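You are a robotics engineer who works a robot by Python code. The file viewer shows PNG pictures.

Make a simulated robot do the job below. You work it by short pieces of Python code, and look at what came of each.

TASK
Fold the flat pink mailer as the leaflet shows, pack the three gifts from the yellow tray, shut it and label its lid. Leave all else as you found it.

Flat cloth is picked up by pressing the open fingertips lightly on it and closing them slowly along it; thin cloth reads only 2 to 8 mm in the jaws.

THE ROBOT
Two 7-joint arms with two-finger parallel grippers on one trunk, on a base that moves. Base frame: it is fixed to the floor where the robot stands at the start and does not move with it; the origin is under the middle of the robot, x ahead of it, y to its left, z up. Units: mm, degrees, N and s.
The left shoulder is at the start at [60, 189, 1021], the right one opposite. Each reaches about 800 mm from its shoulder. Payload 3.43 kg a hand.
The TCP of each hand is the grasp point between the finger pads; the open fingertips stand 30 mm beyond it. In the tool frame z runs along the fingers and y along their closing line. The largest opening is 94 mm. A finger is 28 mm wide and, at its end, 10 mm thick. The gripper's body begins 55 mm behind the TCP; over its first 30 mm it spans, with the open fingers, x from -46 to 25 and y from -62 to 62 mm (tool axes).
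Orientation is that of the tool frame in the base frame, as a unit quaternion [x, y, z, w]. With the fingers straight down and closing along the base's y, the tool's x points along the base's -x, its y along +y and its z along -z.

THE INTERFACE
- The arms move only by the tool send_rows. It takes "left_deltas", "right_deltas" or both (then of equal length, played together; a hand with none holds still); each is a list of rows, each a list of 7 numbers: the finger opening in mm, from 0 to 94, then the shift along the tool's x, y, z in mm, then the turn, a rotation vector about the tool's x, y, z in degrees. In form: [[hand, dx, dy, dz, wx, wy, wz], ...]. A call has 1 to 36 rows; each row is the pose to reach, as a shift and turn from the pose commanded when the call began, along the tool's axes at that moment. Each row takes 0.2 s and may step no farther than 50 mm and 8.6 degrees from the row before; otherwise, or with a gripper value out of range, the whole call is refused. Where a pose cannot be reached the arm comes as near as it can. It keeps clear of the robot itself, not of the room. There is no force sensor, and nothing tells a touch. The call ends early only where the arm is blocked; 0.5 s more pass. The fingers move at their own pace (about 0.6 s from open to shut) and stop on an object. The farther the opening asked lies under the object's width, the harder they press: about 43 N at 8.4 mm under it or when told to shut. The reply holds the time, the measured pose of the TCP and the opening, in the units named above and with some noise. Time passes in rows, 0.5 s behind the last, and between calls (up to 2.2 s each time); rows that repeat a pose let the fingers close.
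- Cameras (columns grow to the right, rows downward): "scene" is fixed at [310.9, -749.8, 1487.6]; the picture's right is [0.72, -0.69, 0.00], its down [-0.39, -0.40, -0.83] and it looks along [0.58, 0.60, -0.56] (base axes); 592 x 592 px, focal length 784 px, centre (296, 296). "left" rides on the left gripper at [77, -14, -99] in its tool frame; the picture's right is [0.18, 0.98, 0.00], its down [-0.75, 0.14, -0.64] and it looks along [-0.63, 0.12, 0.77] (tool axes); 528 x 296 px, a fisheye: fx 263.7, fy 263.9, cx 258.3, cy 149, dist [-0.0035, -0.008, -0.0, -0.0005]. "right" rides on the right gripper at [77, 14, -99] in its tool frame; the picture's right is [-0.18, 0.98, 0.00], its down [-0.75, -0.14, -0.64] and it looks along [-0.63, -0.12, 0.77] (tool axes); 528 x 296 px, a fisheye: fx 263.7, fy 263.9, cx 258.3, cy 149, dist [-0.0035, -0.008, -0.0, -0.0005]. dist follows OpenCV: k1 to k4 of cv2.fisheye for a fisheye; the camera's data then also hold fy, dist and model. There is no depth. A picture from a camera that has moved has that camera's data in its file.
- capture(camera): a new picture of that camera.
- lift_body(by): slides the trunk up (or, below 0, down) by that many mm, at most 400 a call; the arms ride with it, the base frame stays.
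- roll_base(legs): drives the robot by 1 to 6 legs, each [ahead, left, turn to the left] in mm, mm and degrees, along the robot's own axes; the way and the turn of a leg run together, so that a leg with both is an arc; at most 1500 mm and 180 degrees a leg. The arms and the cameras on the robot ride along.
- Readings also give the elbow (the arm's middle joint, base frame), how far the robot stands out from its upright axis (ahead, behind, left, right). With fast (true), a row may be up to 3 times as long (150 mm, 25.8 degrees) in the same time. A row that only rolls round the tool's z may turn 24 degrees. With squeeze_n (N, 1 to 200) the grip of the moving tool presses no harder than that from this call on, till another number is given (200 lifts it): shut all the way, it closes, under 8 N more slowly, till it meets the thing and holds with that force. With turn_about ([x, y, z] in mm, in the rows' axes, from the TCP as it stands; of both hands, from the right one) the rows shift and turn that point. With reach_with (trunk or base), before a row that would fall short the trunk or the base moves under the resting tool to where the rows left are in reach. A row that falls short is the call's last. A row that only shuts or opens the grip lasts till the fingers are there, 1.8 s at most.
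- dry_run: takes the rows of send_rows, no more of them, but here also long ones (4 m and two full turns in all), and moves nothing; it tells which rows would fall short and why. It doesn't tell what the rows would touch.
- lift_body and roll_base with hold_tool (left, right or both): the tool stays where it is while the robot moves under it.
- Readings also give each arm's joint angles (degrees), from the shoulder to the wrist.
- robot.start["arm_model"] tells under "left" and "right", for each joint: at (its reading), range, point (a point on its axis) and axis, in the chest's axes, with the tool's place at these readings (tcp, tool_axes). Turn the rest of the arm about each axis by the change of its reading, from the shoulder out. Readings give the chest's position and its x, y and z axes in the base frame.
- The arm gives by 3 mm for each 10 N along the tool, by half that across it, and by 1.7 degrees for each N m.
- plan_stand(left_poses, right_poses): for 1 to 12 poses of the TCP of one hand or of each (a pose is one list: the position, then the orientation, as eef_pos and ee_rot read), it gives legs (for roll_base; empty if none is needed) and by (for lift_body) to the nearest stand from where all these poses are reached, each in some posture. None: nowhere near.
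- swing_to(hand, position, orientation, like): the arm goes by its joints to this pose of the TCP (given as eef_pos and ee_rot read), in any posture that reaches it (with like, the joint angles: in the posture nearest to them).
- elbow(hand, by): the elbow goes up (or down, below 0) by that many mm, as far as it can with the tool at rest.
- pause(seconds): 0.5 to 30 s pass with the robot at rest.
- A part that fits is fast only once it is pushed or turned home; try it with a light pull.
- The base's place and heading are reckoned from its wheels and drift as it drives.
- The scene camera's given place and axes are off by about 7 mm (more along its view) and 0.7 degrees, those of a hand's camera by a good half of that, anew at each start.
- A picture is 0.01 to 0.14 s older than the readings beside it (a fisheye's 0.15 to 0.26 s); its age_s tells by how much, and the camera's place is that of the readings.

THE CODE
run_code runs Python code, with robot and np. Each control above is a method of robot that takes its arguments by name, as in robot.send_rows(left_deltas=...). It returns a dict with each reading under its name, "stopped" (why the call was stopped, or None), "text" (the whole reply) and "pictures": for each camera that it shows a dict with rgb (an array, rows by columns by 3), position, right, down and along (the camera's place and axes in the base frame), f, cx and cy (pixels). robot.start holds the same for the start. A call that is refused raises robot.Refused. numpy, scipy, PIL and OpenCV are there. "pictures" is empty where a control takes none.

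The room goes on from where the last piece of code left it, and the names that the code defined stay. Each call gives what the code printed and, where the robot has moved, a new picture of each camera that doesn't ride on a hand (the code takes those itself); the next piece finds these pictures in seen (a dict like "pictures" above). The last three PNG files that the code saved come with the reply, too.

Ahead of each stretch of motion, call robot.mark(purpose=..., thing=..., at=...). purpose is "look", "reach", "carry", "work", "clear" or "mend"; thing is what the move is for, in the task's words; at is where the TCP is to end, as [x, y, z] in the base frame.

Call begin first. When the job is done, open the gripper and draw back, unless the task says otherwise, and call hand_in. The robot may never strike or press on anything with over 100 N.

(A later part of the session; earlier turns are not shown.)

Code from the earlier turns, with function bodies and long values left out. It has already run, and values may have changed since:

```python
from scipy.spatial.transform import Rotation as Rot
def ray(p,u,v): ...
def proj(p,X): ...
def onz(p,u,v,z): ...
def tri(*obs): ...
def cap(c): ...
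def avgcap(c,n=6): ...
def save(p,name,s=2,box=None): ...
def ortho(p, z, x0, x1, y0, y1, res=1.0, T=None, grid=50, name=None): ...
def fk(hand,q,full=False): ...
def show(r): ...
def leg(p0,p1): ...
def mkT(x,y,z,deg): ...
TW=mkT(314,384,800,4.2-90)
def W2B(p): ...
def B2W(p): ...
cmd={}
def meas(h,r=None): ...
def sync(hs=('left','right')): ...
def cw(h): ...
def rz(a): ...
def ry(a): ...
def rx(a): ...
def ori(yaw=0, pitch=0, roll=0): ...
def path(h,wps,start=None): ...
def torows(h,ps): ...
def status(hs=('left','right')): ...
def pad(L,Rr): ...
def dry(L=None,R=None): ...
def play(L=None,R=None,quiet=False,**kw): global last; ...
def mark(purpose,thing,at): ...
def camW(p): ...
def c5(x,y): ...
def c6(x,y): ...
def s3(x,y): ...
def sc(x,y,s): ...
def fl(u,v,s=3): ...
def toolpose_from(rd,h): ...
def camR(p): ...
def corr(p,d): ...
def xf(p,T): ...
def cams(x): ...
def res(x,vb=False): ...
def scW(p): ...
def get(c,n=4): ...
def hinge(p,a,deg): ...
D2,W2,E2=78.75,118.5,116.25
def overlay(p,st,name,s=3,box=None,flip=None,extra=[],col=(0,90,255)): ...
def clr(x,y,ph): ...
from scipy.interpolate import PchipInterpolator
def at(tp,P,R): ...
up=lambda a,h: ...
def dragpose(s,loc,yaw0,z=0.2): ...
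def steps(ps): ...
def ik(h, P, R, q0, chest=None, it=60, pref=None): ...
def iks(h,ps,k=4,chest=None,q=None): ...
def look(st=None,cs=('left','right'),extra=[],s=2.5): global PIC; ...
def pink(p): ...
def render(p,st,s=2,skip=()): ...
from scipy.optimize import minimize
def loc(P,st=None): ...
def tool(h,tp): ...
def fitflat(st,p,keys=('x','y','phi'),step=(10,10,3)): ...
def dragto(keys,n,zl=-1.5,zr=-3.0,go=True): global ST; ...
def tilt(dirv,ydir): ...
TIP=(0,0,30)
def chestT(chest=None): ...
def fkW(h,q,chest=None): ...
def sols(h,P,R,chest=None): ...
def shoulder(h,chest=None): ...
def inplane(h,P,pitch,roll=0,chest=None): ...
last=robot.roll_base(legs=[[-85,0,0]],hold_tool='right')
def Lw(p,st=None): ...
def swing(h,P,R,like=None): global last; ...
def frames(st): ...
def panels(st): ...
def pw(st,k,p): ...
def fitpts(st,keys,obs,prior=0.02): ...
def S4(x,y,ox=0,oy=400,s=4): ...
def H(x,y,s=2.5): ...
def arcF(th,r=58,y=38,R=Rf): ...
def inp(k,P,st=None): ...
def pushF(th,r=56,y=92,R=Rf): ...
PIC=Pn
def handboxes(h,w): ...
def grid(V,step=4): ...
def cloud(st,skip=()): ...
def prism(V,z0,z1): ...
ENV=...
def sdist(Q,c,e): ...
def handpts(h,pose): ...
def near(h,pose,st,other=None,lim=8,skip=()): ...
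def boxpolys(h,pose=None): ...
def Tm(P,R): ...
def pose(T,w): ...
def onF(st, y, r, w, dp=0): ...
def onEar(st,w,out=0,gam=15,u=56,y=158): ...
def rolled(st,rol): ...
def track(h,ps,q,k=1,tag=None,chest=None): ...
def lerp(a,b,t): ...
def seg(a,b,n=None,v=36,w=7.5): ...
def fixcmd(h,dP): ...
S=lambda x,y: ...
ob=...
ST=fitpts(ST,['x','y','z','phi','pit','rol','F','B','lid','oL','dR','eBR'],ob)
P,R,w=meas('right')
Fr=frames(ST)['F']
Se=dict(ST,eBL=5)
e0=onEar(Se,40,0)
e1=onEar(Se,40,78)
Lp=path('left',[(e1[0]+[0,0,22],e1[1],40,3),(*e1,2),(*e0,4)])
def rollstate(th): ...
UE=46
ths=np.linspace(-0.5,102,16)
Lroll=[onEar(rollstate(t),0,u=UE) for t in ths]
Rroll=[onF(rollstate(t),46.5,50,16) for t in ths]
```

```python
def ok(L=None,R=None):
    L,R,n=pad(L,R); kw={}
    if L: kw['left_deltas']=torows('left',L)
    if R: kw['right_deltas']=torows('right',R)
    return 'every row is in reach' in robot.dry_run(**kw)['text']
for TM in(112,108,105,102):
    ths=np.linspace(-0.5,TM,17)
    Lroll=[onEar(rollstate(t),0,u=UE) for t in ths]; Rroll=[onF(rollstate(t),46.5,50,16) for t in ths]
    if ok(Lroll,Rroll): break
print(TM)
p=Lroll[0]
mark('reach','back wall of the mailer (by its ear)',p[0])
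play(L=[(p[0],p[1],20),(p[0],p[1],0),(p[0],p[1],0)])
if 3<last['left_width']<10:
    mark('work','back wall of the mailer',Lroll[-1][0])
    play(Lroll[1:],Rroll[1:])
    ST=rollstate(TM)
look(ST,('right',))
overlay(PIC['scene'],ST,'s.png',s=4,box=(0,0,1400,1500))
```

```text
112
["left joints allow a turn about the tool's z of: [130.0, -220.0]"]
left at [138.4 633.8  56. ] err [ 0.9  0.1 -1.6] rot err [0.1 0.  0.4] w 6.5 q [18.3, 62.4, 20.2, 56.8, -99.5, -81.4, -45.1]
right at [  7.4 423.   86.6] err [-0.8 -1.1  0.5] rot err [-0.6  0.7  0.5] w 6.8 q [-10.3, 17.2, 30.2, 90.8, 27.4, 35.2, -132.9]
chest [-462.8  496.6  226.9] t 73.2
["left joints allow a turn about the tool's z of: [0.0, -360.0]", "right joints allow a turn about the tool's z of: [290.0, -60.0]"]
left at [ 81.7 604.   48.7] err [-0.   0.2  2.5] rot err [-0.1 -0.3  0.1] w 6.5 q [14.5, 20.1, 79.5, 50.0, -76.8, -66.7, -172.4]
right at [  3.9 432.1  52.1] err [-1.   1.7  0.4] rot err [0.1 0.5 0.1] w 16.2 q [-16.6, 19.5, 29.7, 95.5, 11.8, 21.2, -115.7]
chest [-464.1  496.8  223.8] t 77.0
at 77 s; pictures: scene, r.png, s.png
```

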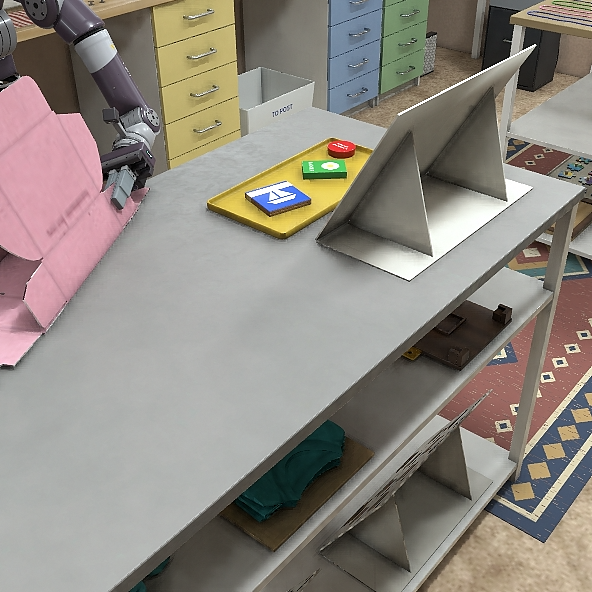

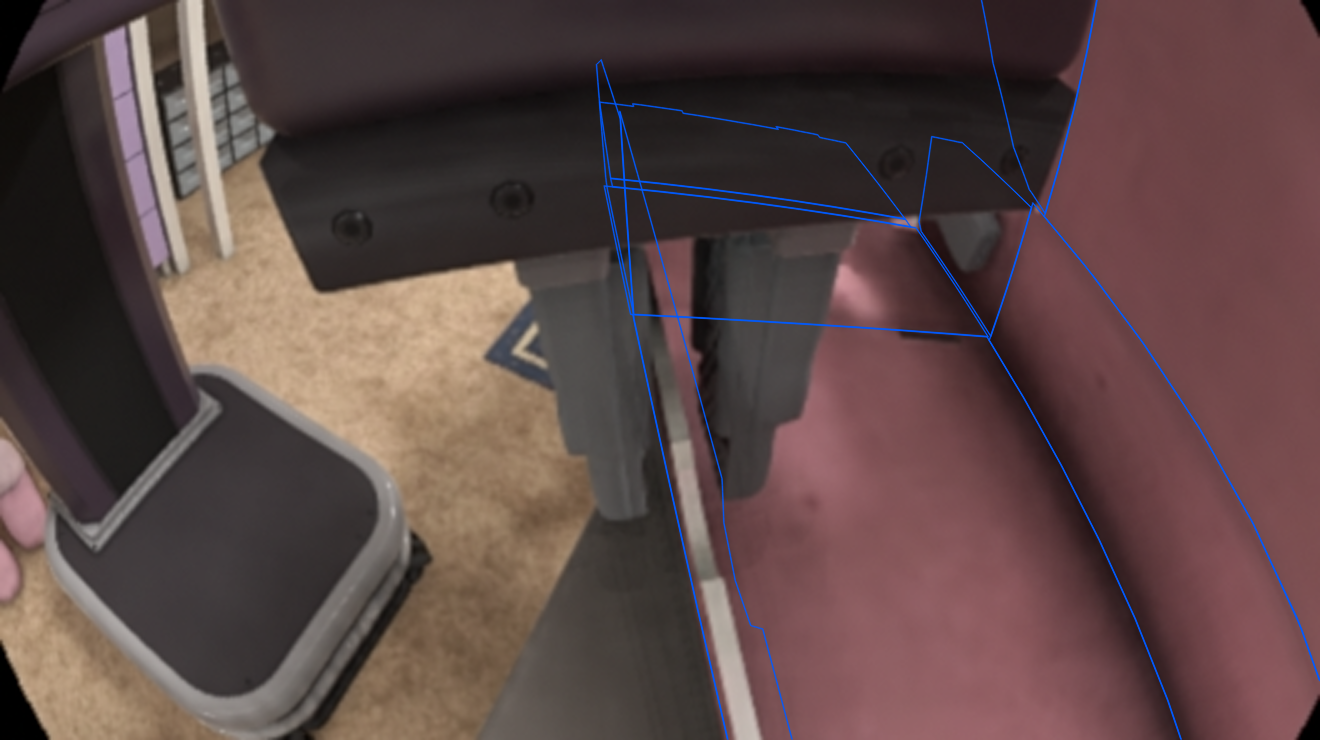

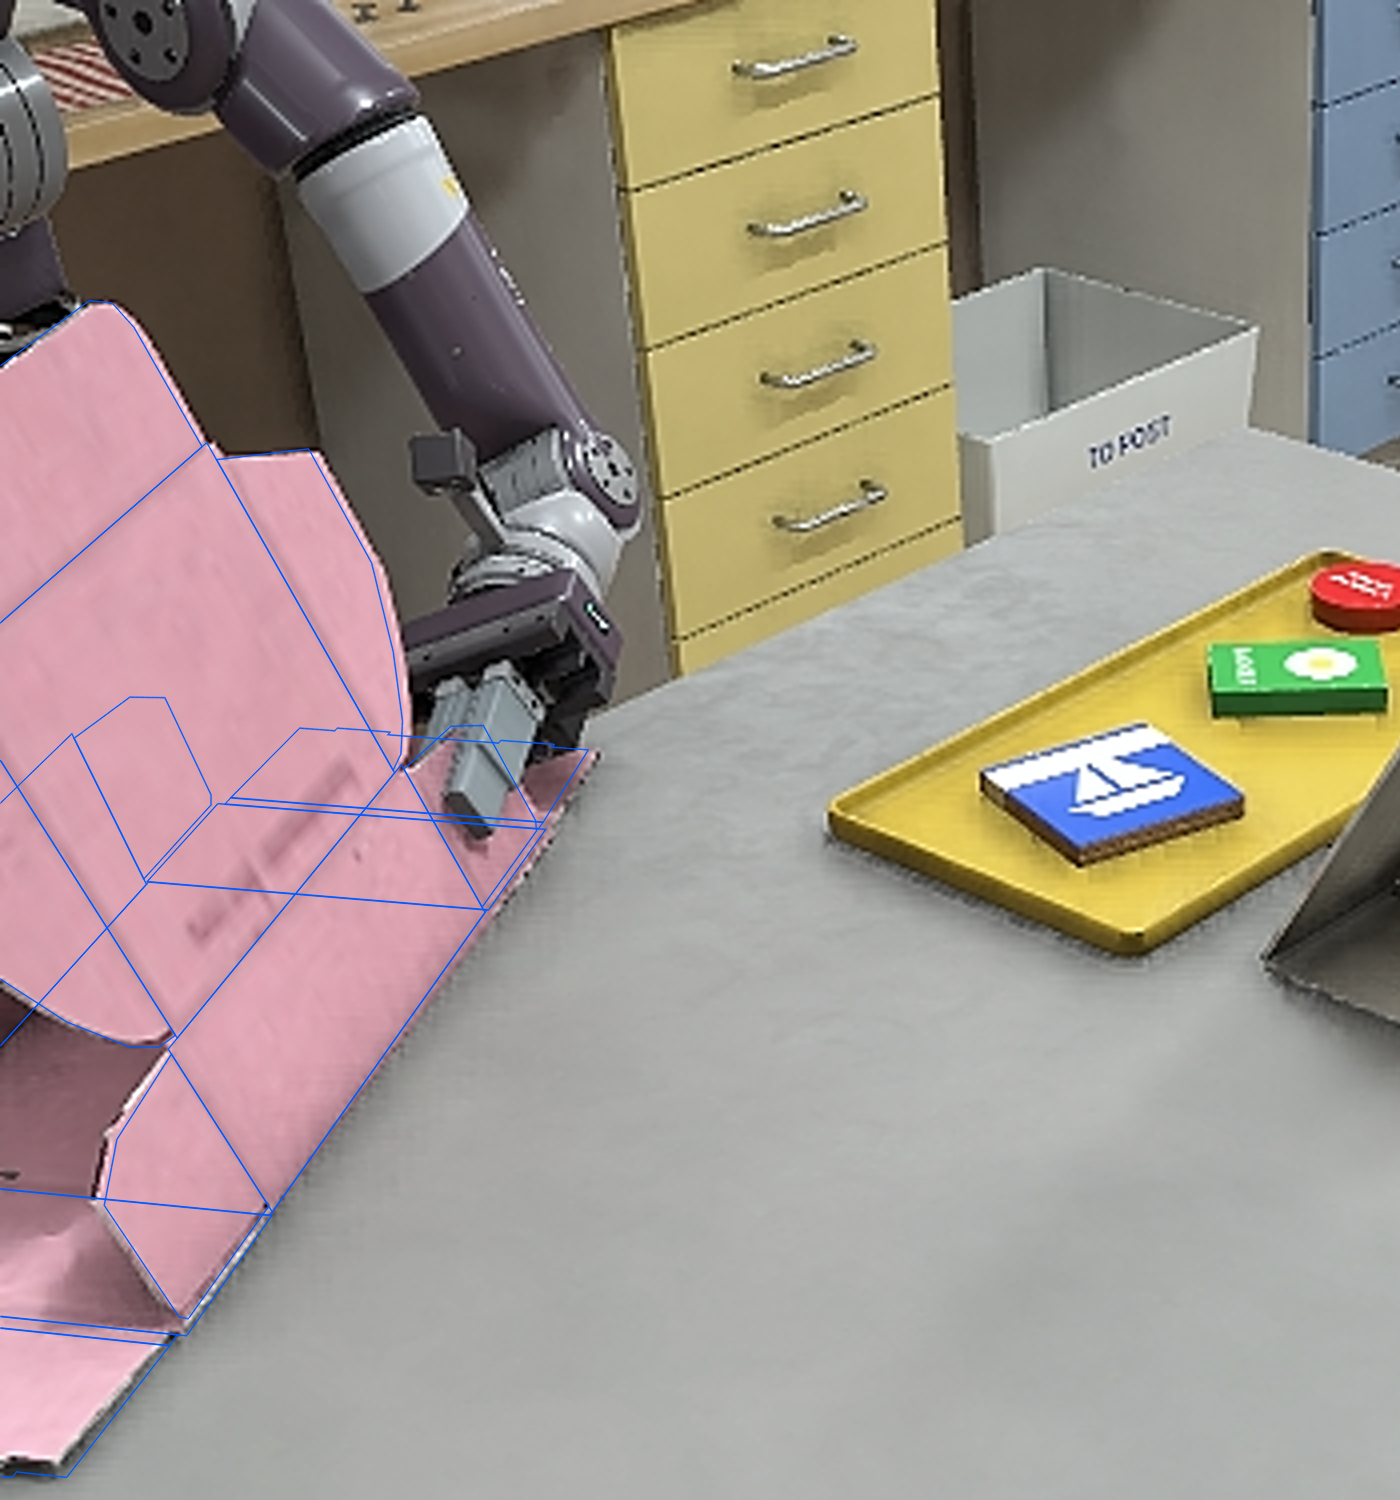

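```python
SB=dict(ST,B=54,eBL=0,z=3.5)
Lb=[onEar(dict(ST,B=t,eBL=0,z=3.5),0,u=UE) for t in np.linspace(104,54,7)]
Lb+=[onEar(SB,26,0,u=UE),onEar(SB,36,12,u=UE),onEar(SB,36,45,u=UE+4),onEar(SB,36,82,u=UE+10)]
for p in Lb[5:]: print(near('left',p,SB,None,8,skip=('eBL',)))
gR=onF(dict(ST,z=2.2,F=73),46.5,50,16)
Rb=[gR]*8+[(gR[0],gR[1],0)]*3
print(steps([cw('left')]+Lb)); dry(Lb,Rb)
mark('clear','back wall of the mailer',Lb[-1][0])
play(Lb,Rb)
ST=dict(SB,z=2.0,F=73)
look(ST,('right',))
overlay(PIC['scene'],ST,'s.png',s=4,box=(0,0,1400,1500))
```

```text
body/table:5
body/table:-6 box/table:5 wrist/table:8
body/table:-6 box/table:5 wrist/table:8
body/table:-3 box/table:7
body/table:7

(np.float64(38.98609567558046), np.float64(8.333333333333346))
11 rows: every row is in reach
["left joints allow a turn about the tool's z of: [80.0, -280.0]", "right joints allow a turn about the tool's z of: [290.0, -50.0]"]
left at [ 95.4 703.1  68. ] err [-0.7 -0.7  2. ] rot err [-0.3  0.1 -0.1] w 36.1 q [28.0, 44.0, 49.6, 45.7, -101.7, -84.3, -102.2]
right at [  3.4 429.8  50.4] err [-0.2  0.1  0.4] rot err [-0.3  0.3  0.1] w 6.7 q [-16.5, 18.2, 31.0, 96.7, 13.8, 18.5, -117.9]
chest [-463.2  496.8  225. ] t 79.9
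at 80 s; pictures: scene, r.png, s.png
```

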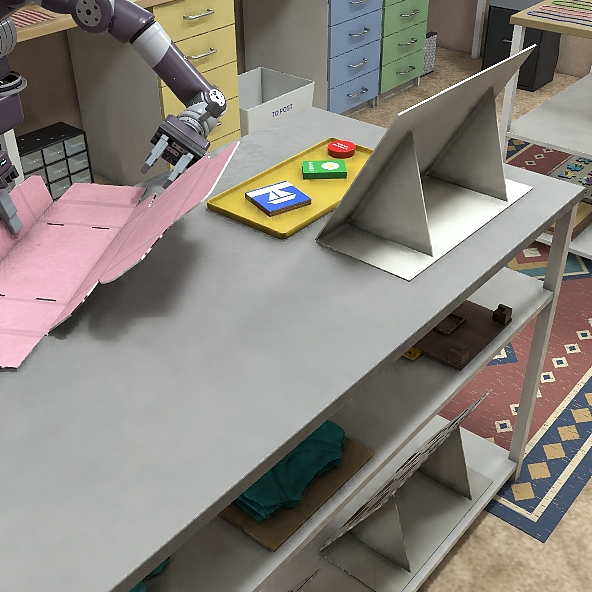

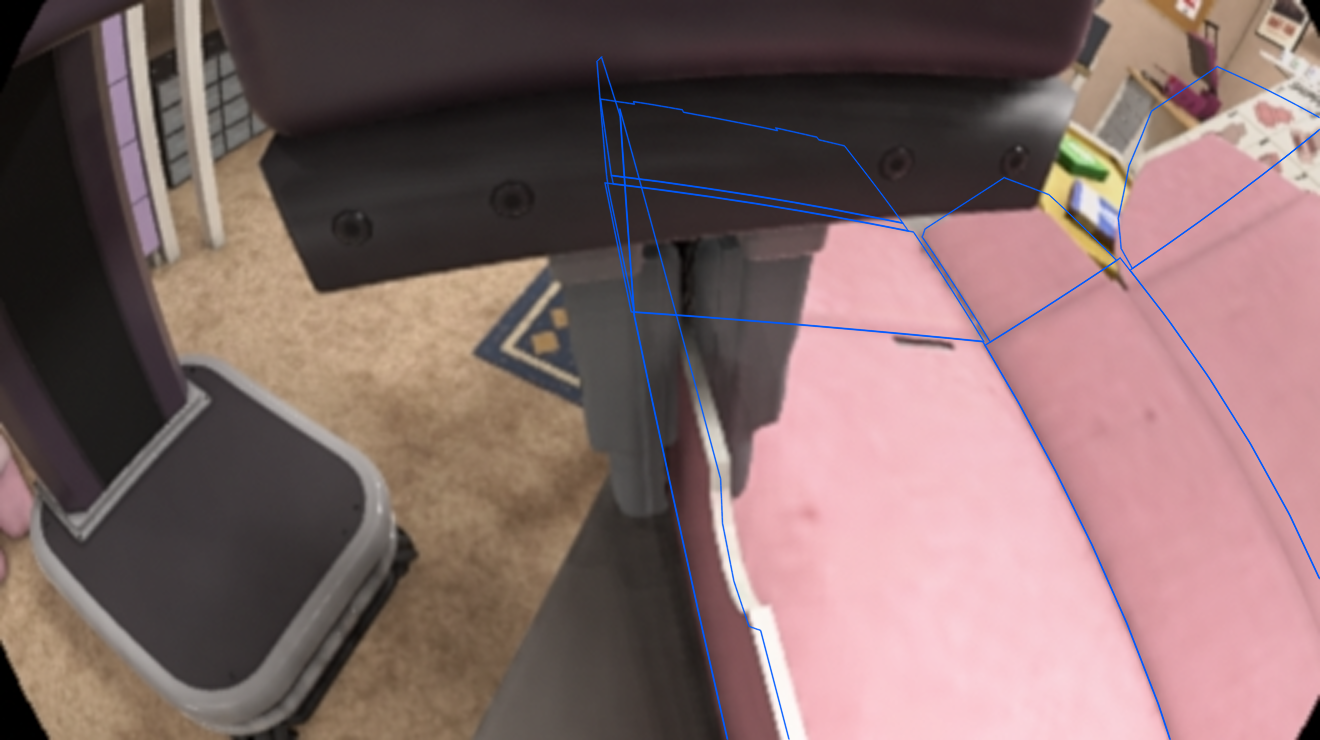

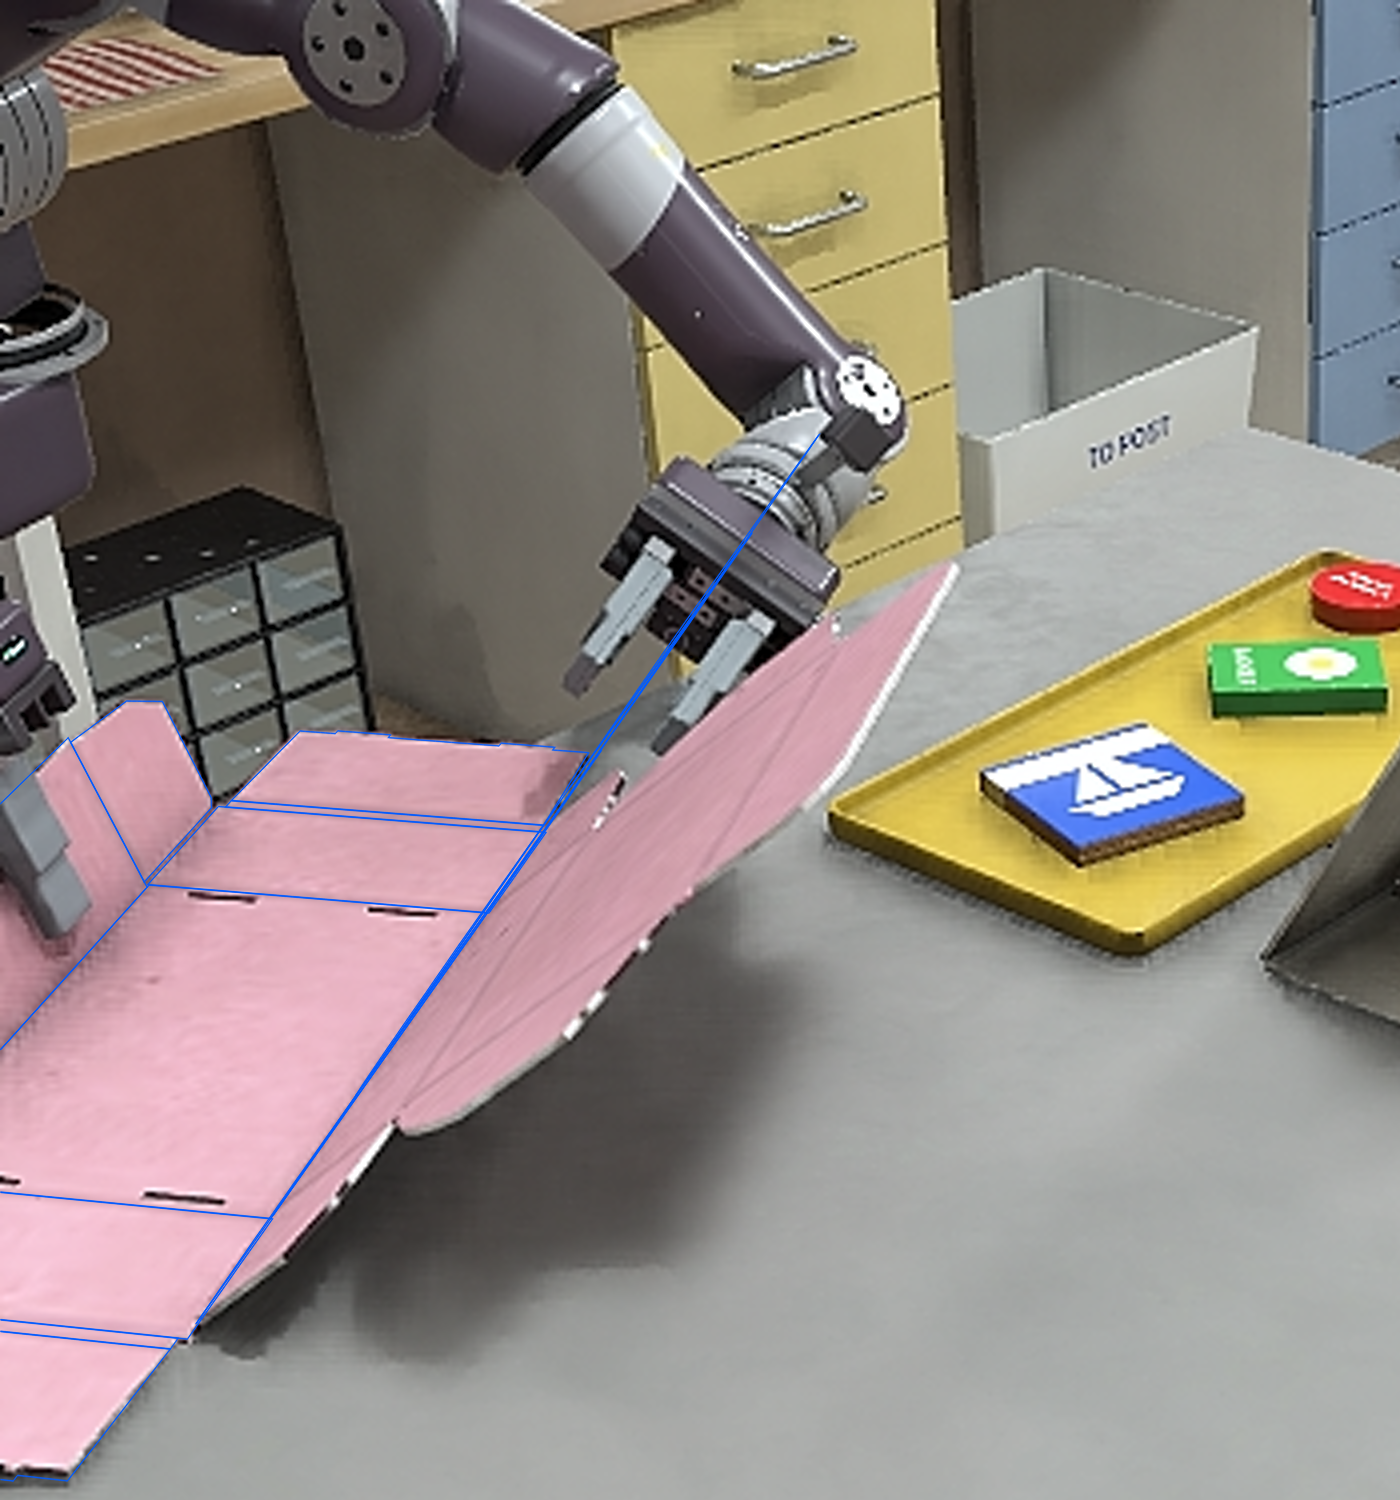

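```python
S=lambda x,y:S4(x,y,0,0)
ob=[('scene','tuck',(372,98),S(955,568)),('scene','lid',(307.5,108.5),S(835,622)),('scene','eBL',(135,191.5),S(620,773)),('scene','B',(153.7,-110),S(396,1123)),
('scene','base',(-42,112.3),S(222,897)),('scene','base',(42,112.3),S(403,911)),('scene','base',(42,-112.3),S(184,1198)),('scene','iL',(73,275.5),S(585,752)),
('right','B',(153.7,110),H(1125,285)),('right','dL',(278,175),H(1215,135)),('right','base',(42,112.3),H(924,343))]
ST.update(B=42)
ST=fitpts(ST,['x','y','phi','B','lid'],ob)
overlay(PIC['scene'],ST,'s.png',s=3,box=(0,200,1000,1200))
```

```text
{'x': 105.2, 'y': 436.4, 'phi': 29.7, 'z': 2.0, 'F': 73, 'rol': np.float64(0.0), 'pit': 0, 'B': 41.2, 'lid': -1.7, 'oL': 0, 'oR': 0, 'eBR': 0, 'dR': 0, 'eBL': 0} res [1.6 4.9 1.2 3.7 0.5 0.7 1.  0.9 1.4 1.2 0.7]
at 80 s; pictures: s.png
```

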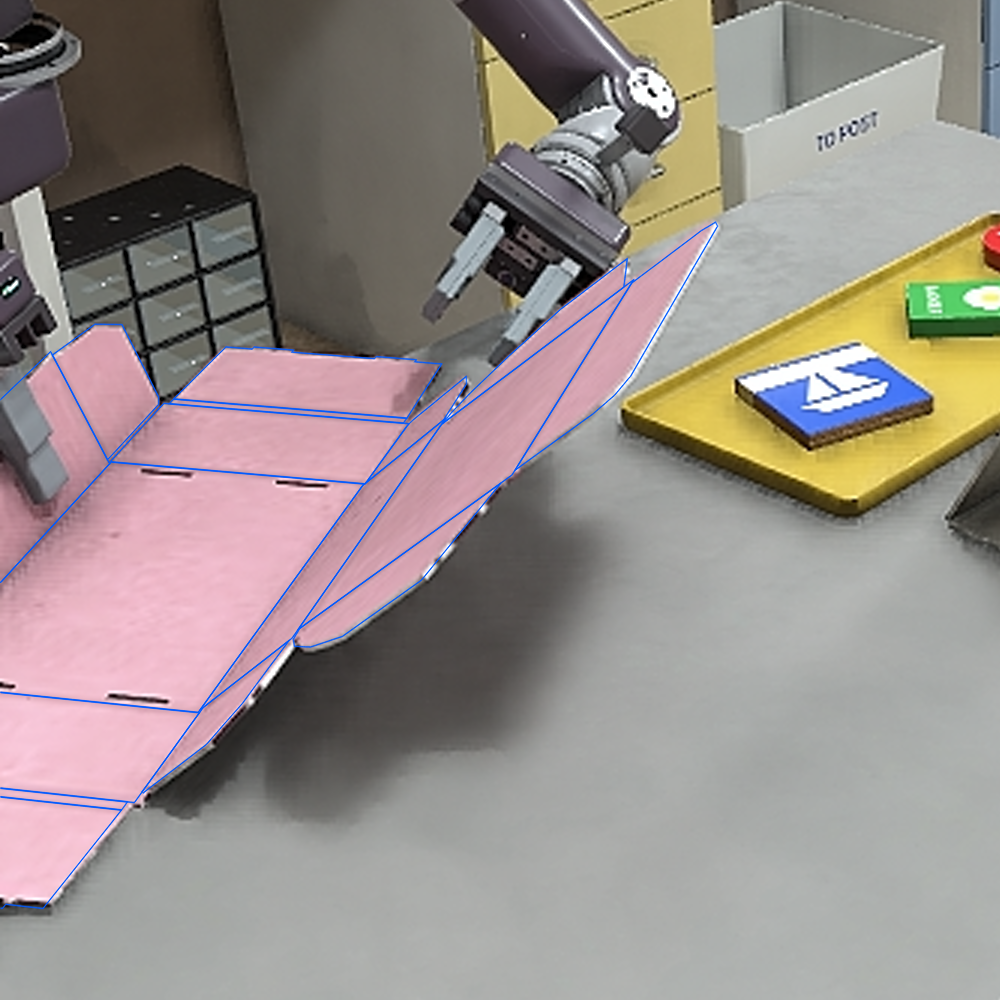

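```python
def handboxes(h,w):
    B={}
    for s,n in((1,'+'),(-1,'-')):
        B['tip'+n]=((0,s*(w/2+5),15),(14,5,15)); B['fin'+n]=((0,s*(w/2+7.5),-27.5),(15,7.5,27.5))
    B['body']=((0,0,-84),(25,max(52,w/2+15),29)); B['box']=((-36,0,-82),(10,19,24))
    B['cam']=((86,-15 if h=='left' else 15,-108),(19,14,19)); B['brk']=((55,0,-122),(20,10,8))
    B['neck']=((0,0,-130),(36,36,18)); B['wrist']=((0,0,-200),(42,42,50))
    return B
def fromec(e,c):
    z=-np.array(e,float); z/=np.linalg.norm(z); x=np.array(c,float); x-=z*(x@z); x/=np.linalg.norm(x); return np.c_[x,np.cross(z,x),z]
TIPC=np.array([(a,b,c) for a in(-14,14) for b,c in((-7,30),(7,30),(-10,26),(10,26))],float)
def touch(st,k,p,R,side=-1,gap=1.5,w=0.):
    # closed tip against panel k at its point p, from the outer (-1) or inner (+1) side
    T=frames(st)[k]; n=T[:3,2]*side; X=T[:3,:3]@np.array([*p,0.])+T[:3,3]
    d=(TIPC@R.T)@n; wt=np.exp(-(d-d.min())/2.5); tp=(wt@TIPC)/wt.sum()
    return (X-R@tp+n*(gap+(R@tp)@n-d.min()),R,w)
S2=dict(ST,x=108,y=436,phi=48)
KT=[33,41,55,70,90,120,150,178]
Ky=[160,152,125,100,85,72,65,65]; Kr=[56,58,60,62,62,60,56,53]
Ke=np.array([(.36,.88,.30),(.42,.87,.27),(.56,.78,.26),(.64,.72,.27),(.64,.70,.32),(.58,.66,.47),(.48,.58,.66),(.40,.52,.75)])
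Kc=np.array([(.75,-.1,.6),(.75,-.1,.62),(.65,-.3,.65),(.6,-.45,.6),(.6,-.55,.5),(.65,-.65,.3),(.7,-.7,.1),(.7,-.7,0)])
def pushB(th,st):
    I=lambda v:PchipInterpolator(KT,v)(th)
    R=rz(st['phi'])@fromec(I(Ke),I(Kc))
    return touch(dict(st,B=th),'B',(D2+I(Kr),I(Ky)),R)
q=np.array(last['left_joint angles'])
for th in(33,41,48,55,62,70,90,105,120,150,178):
    p=pushB(th,S2); q,e=ik('left',p[0],p[1],q); s=dict(S2,B=max(th,41),lid=-1.7)
    print(th,p[0],q.round(),round(e,1),near('left',p,s,None,8))
```

```text
33 [ 62.  663.9  27.6] [  24.   41.   44.   71.  -94.  -73. -100.] 0.0 fin+/eBL:5 tip-/table:2 fin-/table:7 body/table:-11 box/table:4
41 [ 72.2 657.8  38.3] [  23.   46.   36.   72.  -96.  -76. -100.] 0.0 tip+/eBL:1 fin+/eBL:-1 body/table:-2
48 [ 83.9 647.3  46. ] [  21.   50.   32.   68. -100.  -78.  -98.] 0.0 tip+/eBL:1 fin+/eBL:2 body/table:5
55 [ 96.1 634.2  53.5] [  19.   53.   30.   62. -103.  -81.  -94.] 0.0 tip+/B:2 tip+/lid:4 tip+/eBL:1 fin+/eBL:5 tip+/dL:3 fin+/dL:6 body/dL:8
62 [107.  621.   61.4] [  17.   55.   29.   56. -105.  -83.  -89.] 0.0 tip+/B:1 tip+/lid:3 tip+/eBL:1 tip+/dL:6 body/dL:-0
70 [114.1 606.8  67.8] [  15.   56.   29.   51. -106.  -84.  -83.] 0.0 tip+/B:0 tip-/B:8 tip+/lid:4
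90 [112.2 581.2  73.4] [  12.   52.   30.   54. -107.  -80.  -76.] 0.0 tip+/B:0 tip-/B:6
105 [106.6 564.4  73.4] [  10.   49.   30.   59. -107.  -75.  -69.] 0.0 tip+/B:1 tip-/B:4
120 [ 99.2 547.4  71.9] [   7.   45.   29.   65. -108.  -68.  -62.] 0.0 tip+/B:2 tip-/B:2 tip+/lid:6
150 [ 91.1 520.8  57.7] [   0.   41.   27.   72. -114.  -54.  -45.] 0.0 tip+/B:5 tip-/B:1
178 [ 80.4 511.9  33.6] [  -3.   40.   26.   76. -117.  -46.  -39.] 0.0 tip-/base:2 tip+/B:6 tip-/B:0 tip-/table:3
at 80 s; pictures: none, as the robot has not moved
```

```python
def clear(h,p,st,ignore=('tip+','tip-'),soft=()):
    P,R,w=p; HB=handboxes(h,w); m=1e9
    Q=np.concatenate(list(cloud(st).values())+list(ENV.values())); Q=Q[np.linalg.norm(Q-P,axis=1)<290]; Qt=(Q-P)@R
    for n,(c,e) in HB.items():
        if n not in ignore: m=min(m,sdist(Qt,c,e).min()+(6 if n.startswith('fin') else 0))
        V=(np.array([(a,b,d) for a in(-1,1) for b in(-1,1) for d in(-1,1)])*e+c)@R.T+P
        m=min(m,V[:,2].min()-1+(6 if n in('wrist','neck') else 0))
    return m
def mkp(v,th,st,y,gap=1.5):
    az,el,ro,r=v; e=np.array([np.cos(np.radians(el))*np.cos(np.radians(az)),np.cos(np.radians(el))*np.sin(np.radians(az)),np.sin(np.radians(el))])
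    R=rz(st['phi'])@fromec(e,(0,0,1))@rz(ro)
    return touch(dict(st,B=th),'B',(D2+r,y),R,gap=gap)
for th,y in[(41,150),(41,165),(55,130),(68,100)]:
    for ro0 in(-50,0,40):
        o=minimize(lambda v:-clear('left',mkp(v,th,S2,y),dict(S2,B=th))+max(0,v[3]-60)+max(0,38-v[0])*.5,[55,20,ro0,58],method='Nelder-Mead',options=dict(maxfev=150,initial_simplex=np.vstack([[55,20,ro0,58],[55,20,ro0,58]+np.diag([10,6,15,-4])])))
        p=mkp(o.x,th,S2,y); print(th,y,o.x,round(-o.fun,1),ik('left',p[0],p[1],np.array(last['left_joint angles']))[0].round())
```

```text
41 150 [ 60.3  24.2 -75.6  60. ] 14.8 [  22.   43.   39.   64. -106.  -71.  -67.]
41 150 [60.1 30.1 -0.  60. ] 13.0 [  21.   37.   45.   61. -110.  -67. -139.]
41 150 [53.  27.5 -0.  60. ] 12.6 [  21.   43.   44.   52. -115.  -75. -137.]
41 165 [ 63.6  42.  -85.9  60. ] 22.1 [  19.   33.   35.   76. -115.  -55.  -48.]
41 165 [99.  70.3  6.8 65.5] 21.0 [   4.   20.   33.   87. -154.  -26.  -64.]
41 165 [ 87.3  67.7 -29.9  60. ] 23.8 [   5.   23.   31.   85. -146.  -30.  -47.]
55 130 [ 39.2  22.1 -33.4  60. ] 17.2 [  18.   56.   37.   37. -119.  -90. -100.]
55 130 [40.6 20.1 34.5 57.6] 18.1 [  18.   57.   43.   28. -117.  -91. -165.]
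55 130 [40.4 19.3 34.5 59.9] 18.5 [  18.   57.   42.   27. -116.  -92. -165.]
68 100 [38.  15.6  2.9 60. ] 20.8 [  15.   66.   35.   23. -113.  -95. -130.]
68 100 [37.9 15.5  1.  59.9] 20.7 [  15.   66.   34.   23. -112.  -95. -128.]
68 100 [48.1 19.1 60.7 60. ] 19.2 [  15.   54.   59.    2. -113.  -89. -172.]
at 80 s; pictures: none, as the robot has not moved
```

```python
KV=np.array([(61,26,-75,60),(60,24,-75,60),(50,22,-65,61),(46,20,-55,62),(46,21,-55,62),(48,28,-65,60),(50,41,-80,56),(52,48,-90,53)],float)
Ky=[156,150,128,100,85,72,65,65]
def pushB(th,st):
    return mkp(PchipInterpolator(KT,KV)(th),th,st,float(PchipInterpolator(KT,Ky)(th)))
def rel(p,s0,s1):
    T=frames(s1)['base']@np.linalg.inv(frames(s0)['base'])@Tm(p[0],p[1]); return pose(T,p[2])
pre=pushB(34,ST); pre_out=(pre[0]-pre[1][:,2]*62,pre[1],0.)
c=cw('left')
La=path('left',[(c[0]-c[1][:,2]*22+[0,0,6],None,20,1),(*pre_out,7)])
Sa=[ST]+[lerp(ST,S2,t) for t in np.arange(1,8)/7]
Sa+=[S2]*(len(La)-len(Sa))
La=[rel(p,ST,s) for p,s in zip(La,Sa)]
Ra=[rel(cw('right'),ST,s) for s in Sa]
La+=path('left',[(*pushB(34,S2),3)],La[-1]); Sa+=[S2]*3
ths=list(np.linspace(41,112,10)); La+=[pushB(t,S2) for t in ths]; Sa+=[dict(S2,B=t) for t in ths]
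La,Ra,n=pad(La,Ra)
print(steps([cw('left')]+La),steps([cw('right')]+Ra))
for a,b,s in zip(La,Ra,Sa): print(round(s['B']),round(s['phi']),near('left',a,s,b,9),'|',near('right',b,s,None,9,skip=('F',)))
dry(La,Ra)
```

```text
(np.float64(23.984968158668476), np.float64(10.003543754127227)) (np.float64(4.8535116089776045), np.float64(2.6142857142857228))
41 30  | 
41 32  | 
41 35  | 
41 38  | 
41 40  | 
41 43  | 
41 45  | 
41 48  | 
41 48  | 
41 48 tip+/eBL:9 | 
41 48 tip+/eBL:8 | 
41 48 tip+/eBL:2 fin+/eBL:9 fin+/dL:9 | 
49 48 tip+/eBL:1 fin+/dL:8 body/dL:-1 | 
57 48 tip+/B:3 tip+/lid:6 tip+/eBL:0 tip+/dL:6 fin+/dL:8 body/dL:-7 | 
65 48 tip+/B:0 tip-/B:9 tip+/lid:5 tip+/eBL:4 tip+/dL:7 fin+/dL:9 body/dL:-0 | 
73 48 tip+/B:1 tip-/B:8 tip+/lid:5 body/dL:7 | 
80 48 tip+/B:1 tip-/B:7 tip+/lid:6 | 
88 48 tip+/B:1 tip-/B:6 tip+/lid:7 | 
96 48 tip+/B:1 tip-/B:5 tip+/lid:8 | 
104 48 tip+/B:1 tip-/B:5 | 
112 48 tip+/B:2 tip-/B:4 | 
21 rows: every row is in reach
at 80 s; pictures: scene
```

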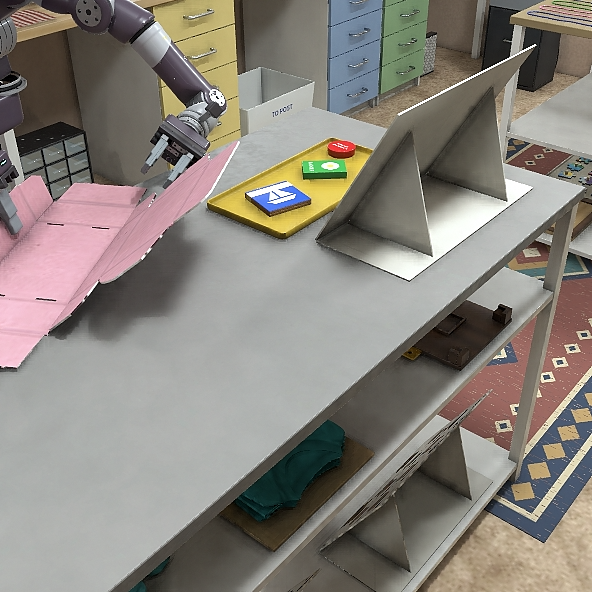

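```python
KV=np.array([(60,25,-70,60),(58,23,-68,60),(43,18,-48,61),(41,16,-42,62),(44,19,-50,62),(48,28,-65,60),(50,41,-80,56),(52,48,-90,53)],float)
Ky=[158,154,140,108,85,72,65,65]
pre=pushB(34,ST); pre_out=(pre[0]-pre[1][:,2]*62,pre[1],0.)
La=path('left',[(c[0]-c[1][:,2]*22+[0,0,6],None,20,1),(*pre_out,8)])
Sa=[ST]+[lerp(ST,S2,t) for t in np.arange(1,9)/8]
La=[rel(p,ST,s) for p,s in zip(La,Sa)]
Ra=[rel(cw('right'),ST,s) for s in Sa]
La+=path('left',[(*pushB(34,S2),3)],La[-1]); Sa+=[S2]*3
ths=[41,45,49,54,61,70,80,91,102,112]; La+=[pushB(t,S2) for t in ths]; Sa+=[dict(S2,B=t) for t in ths]
La,Ra,n=pad(La,Ra)
st_=steps([cw('left')]+La); print(st_)
msgs=[near('left',a,s,b,6) for a,b,s in zip(La,Ra,Sa)]; print(msgs)
bad=[m for x in msgs for m in x.split() if not m.startswith(('tip','fin')) or 'table' in m]
if not bad and st_[1]<8.6 and ok(La,Ra):
    mark('work','back wall of the mailer',La[-1][0])
    play(La,Ra); ST=dict(S2,B=112,lid=0)
    look(ST,('right',)); overlay(PIC['scene'],ST,'s.png',s=4,box=(0,0,1400,1500))
else: print(bad)
```

```text
(np.float64(26.864886479143436), np.float64(10.899414087954504))
['', '', '', '', '', '', '', '', '', '', '', '', 'tip+/eBL:1', 'tip+/eBL:1', 'tip+/eBL:1', 'tip+/eBL:1', 'tip+/B:4 tip+/eBL:0', 'tip+/B:-0 tip+/lid:1 tip+/eBL:1 tip+/dL:6', 'tip+/B:0 tip+/lid:3', 'tip+/B:1', 'tip+/B:1 tip-/B:5', 'tip+/B:2 tip-/B:4']
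[]
at 80 s; pictures: none, as the robot has not moved
```

```python
def refine(L,R):
    L,R,n=pad(L,R); oL,oR=[],[]; pl,pr=cw('left'),cw('right')
    for i in range(n):
        k=max([len(seg(a,ps[i],1)) for a,ps in((pl,L),(pr,R)) if ps])
        if L: oL+=seg(pl,L[i],k); pl=L[i]
        if R: oR+=seg(pr,R[i],k); pr=R[i]
    return oL or None,oR or None
_play=play
def play(L=None,R=None,**kw):
    L,R=refine(L,R); return _play(L,R,**kw)
print(len(refine(La,Ra)[0]))
if ok(*refine(La,Ra)):
    mark('work','back wall of the mailer',La[-1][0])
    play(La,Ra); ST=dict(S2,B=112,lid=0)
    look(ST,('right',)); overlay(PIC['scene'],ST,'s.png',s=4,box=(0,0,1400,1500))
```

```text
24
["left joints allow a turn about the tool's z of: [110.0, -250.0]", "right joints allow a turn about the tool's z of: [330.0, -20.0]"]
left at [105.  555.8  73.6] err [ 0.7 -0.1  0.1] rot err [-0.2 -0.1 -0.2] w 0.0 q [8.6, 42.5, 41.7, 49.2, -109.8, -74.3, -70.4]
right at [ 13.5 397.6  49.5] err [-0.2 -0.2 -0.5] rot err [-0.3  0.7 -0.6] w 6.8 q [-9.1, 18.2, 34.3, 90.6, 24.4, 26.6, -151.4]
chest [-462.3  494.3  224.5] t 85.3
at 85 s; pictures: scene, r.png, s.png
```

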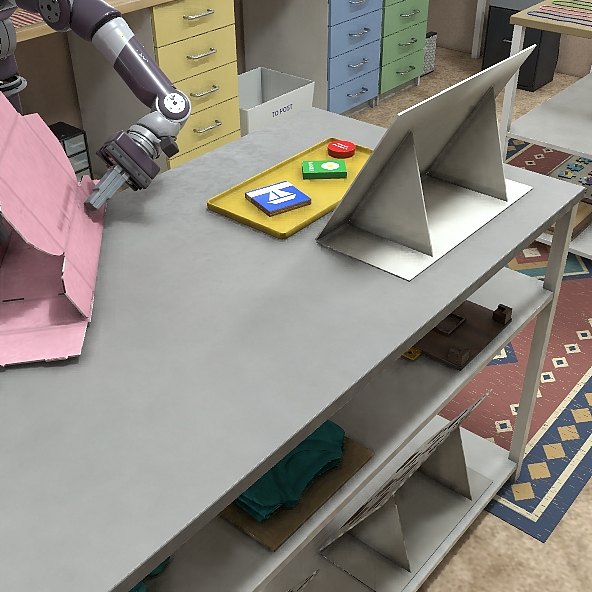

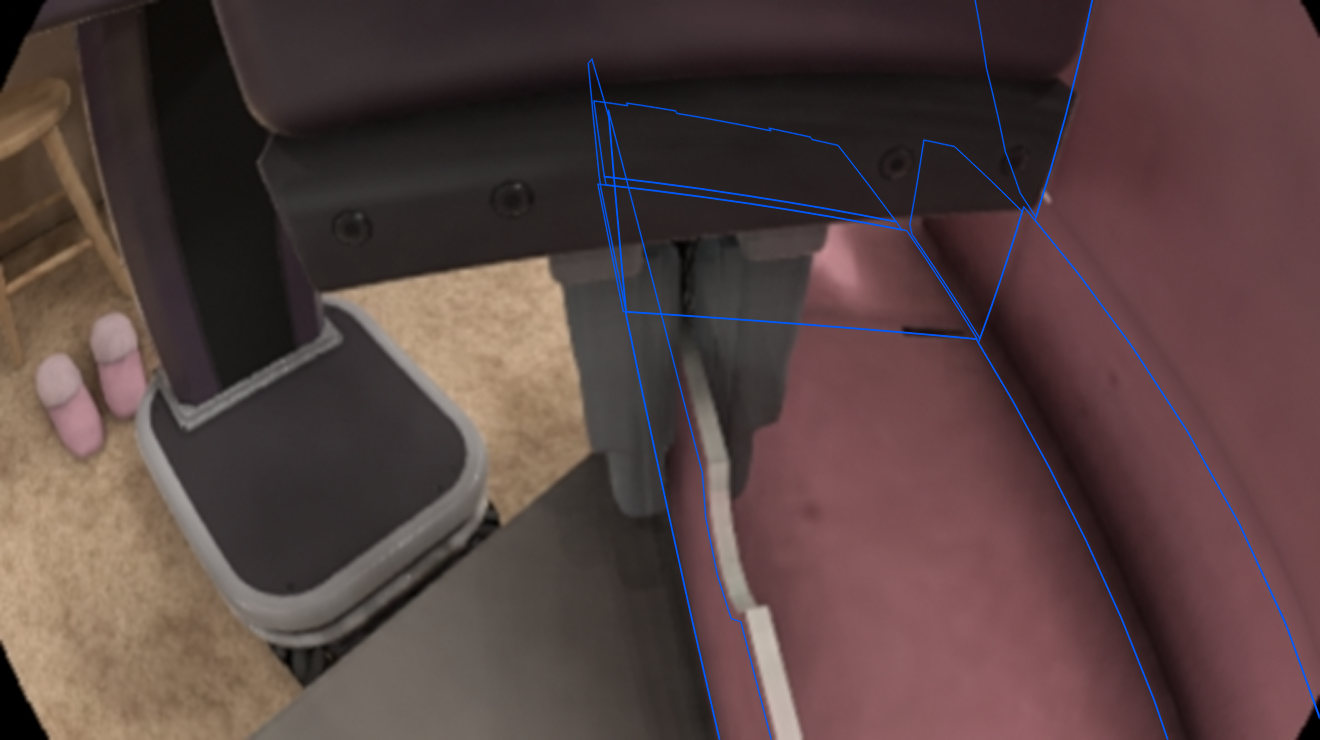

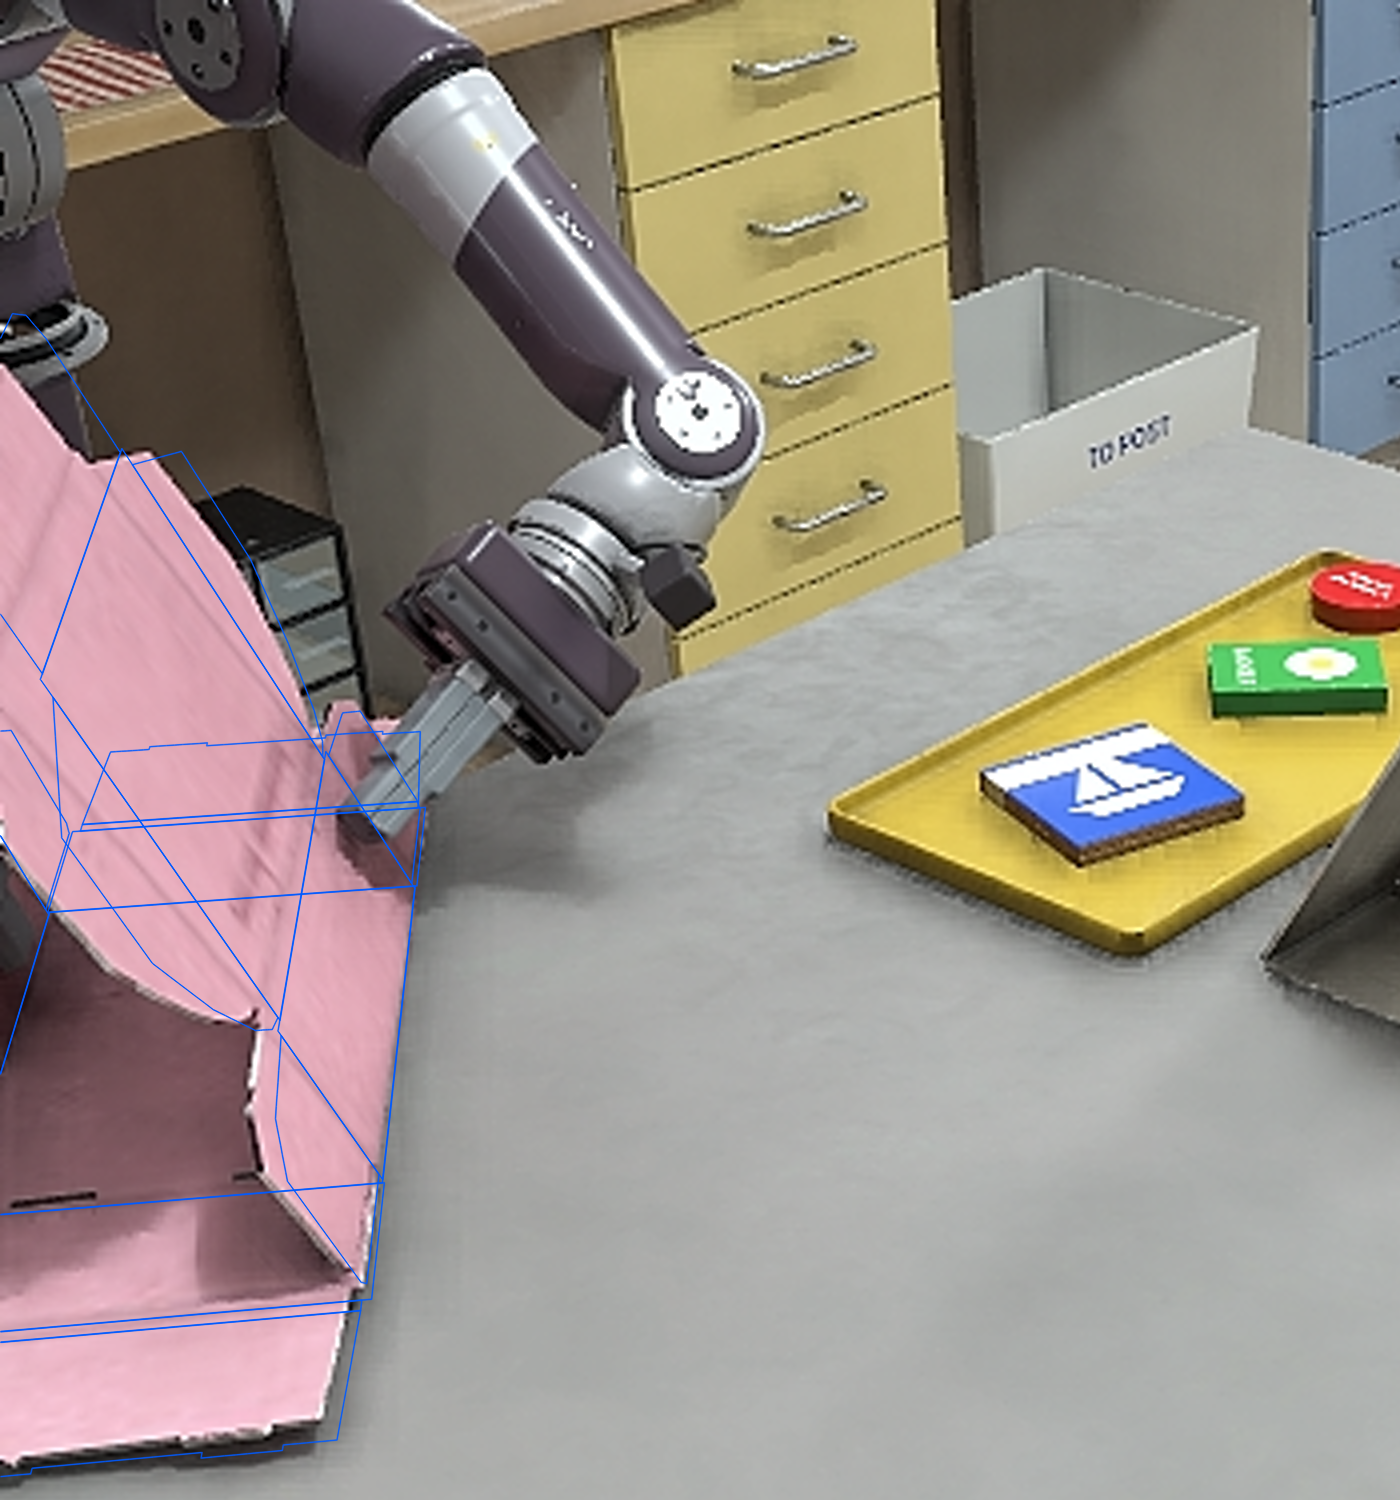

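```python
KV[4:,3]=[60,54,53,53]
c=cw('right')
Rv=ori(25,8,-100)
Rx=path('right',[(c[0],None,26,1),(c[0]-c[1][:,2]*66,None,26,2),(Lw([-205,-20,125]),c[1],20,2),(Lw([-262,-95,120]),Rv,0,3)])
ths=[114,116,118,121,124,128,133,139,146,152,158]
Lx=[pushB(t,S2) for t in ths]; Lx,Rx,n=pad(Lx,Rx)
for t,a,b in zip(ths,Lx,Rx):
    s=dict(S2,B=t+4,lid=2,F=70); print(t,b[0],near('left',a,dict(S2,B=t),b,6),'|',near('right',b,s,None,14,skip=('F',)))
print(near('right',Rx[-1],dict(S2,B=178,lid=-15,F=30),None,25),near('right',Rx[-1],dict(S2,B=165,F=30),None,25))
iks('right',Rx,2); dry(Lx,Rx)
```

```text
114 [ 13.6 397.7  50. ] tip+/B:2 tip-/B:4 | tip+/table:14
116 [  7.2 390.5  81.6] tip+/B:1 tip-/B:3 | 
118 [  0.8 383.3 113.1] tip+/B:1 tip-/B:3 | 
121 [ -4.2 345.6 117.1] tip+/B:2 tip-/B:2 | 
124 [ -9.3 308.  121. ] tip+/B:2 tip-/B:2 | 
128 [-14.3 270.3 125. ] tip+/B:2 tip-/B:2 | 
133 [ -8.4 239.4 123.3] tip+/B:2 tip-/B:2 | 
139 [ -2.6 208.6 121.7] tip+/B:3 tip-/B:1 | 
146 [  3.3 177.7 120. ] tip+/B:4 tip-/B:2 | 
152 [  3.3 177.7 120. ] tip+/B:5 tip-/B:2 | 
158 [  3.3 177.7 120. ] tip+/B:5 tip-/B:1 | 
 
right 1 [  7. 391.  82.] [  -8.   21.   19.  102.   26.   27. -154.] 0.0
right 3 [ -4. 346. 117.] [  -1.   18.   13.  108.   24.   32. -159.] 0.0
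right 5 [-14. 270. 125.] [  11.   18.   11.  109.   25.   37. -171.] 0.0
right 7 [ -3. 209. 122.] [  16.   22.   11.  101.   14.   40. -157.] 0.0
right 9 [  3. 178. 120.] [  18.   23.   13.   95.    8.   43. -151.] 0.0
right 10 [  3. 178. 120.] [  18.   23.   13.   95.    8.   43. -151.] 0.0
11 rows: every row is in reach
at 85 s; pictures: scene
```

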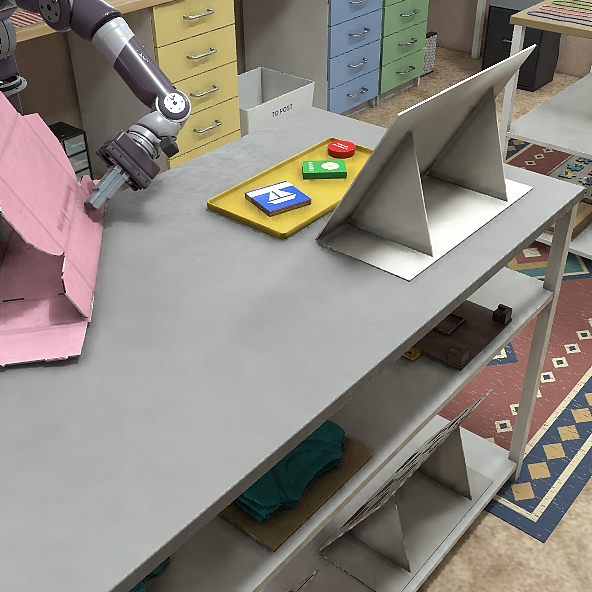

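```python
for p in Lx[::2]: print('L',p[0].round(),p[2])
for p in Rx[::2]: print('R',p[0].round(),p[2])
print(ok(Lx,Rx))
mark('work','back wall of the mailer',Lx[-1][0]); play(Lx,Rx)
S3=dict(S2,B=158,F=66,lid=0)
look(S3,cs=('scene','left','right'))
```

```text
L [105. 556.  68.] 0.0
L [103. 552.  67.] 0.0
L [100. 545.  66.] 0.0
L [ 97. 536.  65.] 0.0
L [ 94. 525.  59.] 0.0
L [ 90. 519.  50.] 0.0
R [ 14. 398.  50.] 26.0
R [  1. 383. 113.] 26.0
R [ -9. 308. 121.] 22.0
R [ -8. 239. 123.] 13.333333333333334
R [  3. 178. 120.] 0.0
R [  3. 178. 120.] 0.0
True
["left joints allow a turn about the tool's z of: [140.0, -220.0]", "right joints allow a turn about the tool's z of: [320.0, -20.0]"]
left at [ 91.4 519.5  49.9] err [ 1.1  0.7 -0.5] rot err [-0.1 -0.4 -0.3] w 0.0 q [-0.2, 34.4, 40.8, 60.8, -118.1, -54.1, -39.7]
right at [  2.5 178.1 121.6] err [-0.7  0.4  1.6] rot err [-0.1  0.5 -0.2] w 0.0 q [17.9, 16.1, 26.8, 86.2, 7.4, 45.7, -149.4]
chest [-462.3  493.9  224.5] t 88.5
at 89 s; pictures: scene, s.png, l.png, r.png
```

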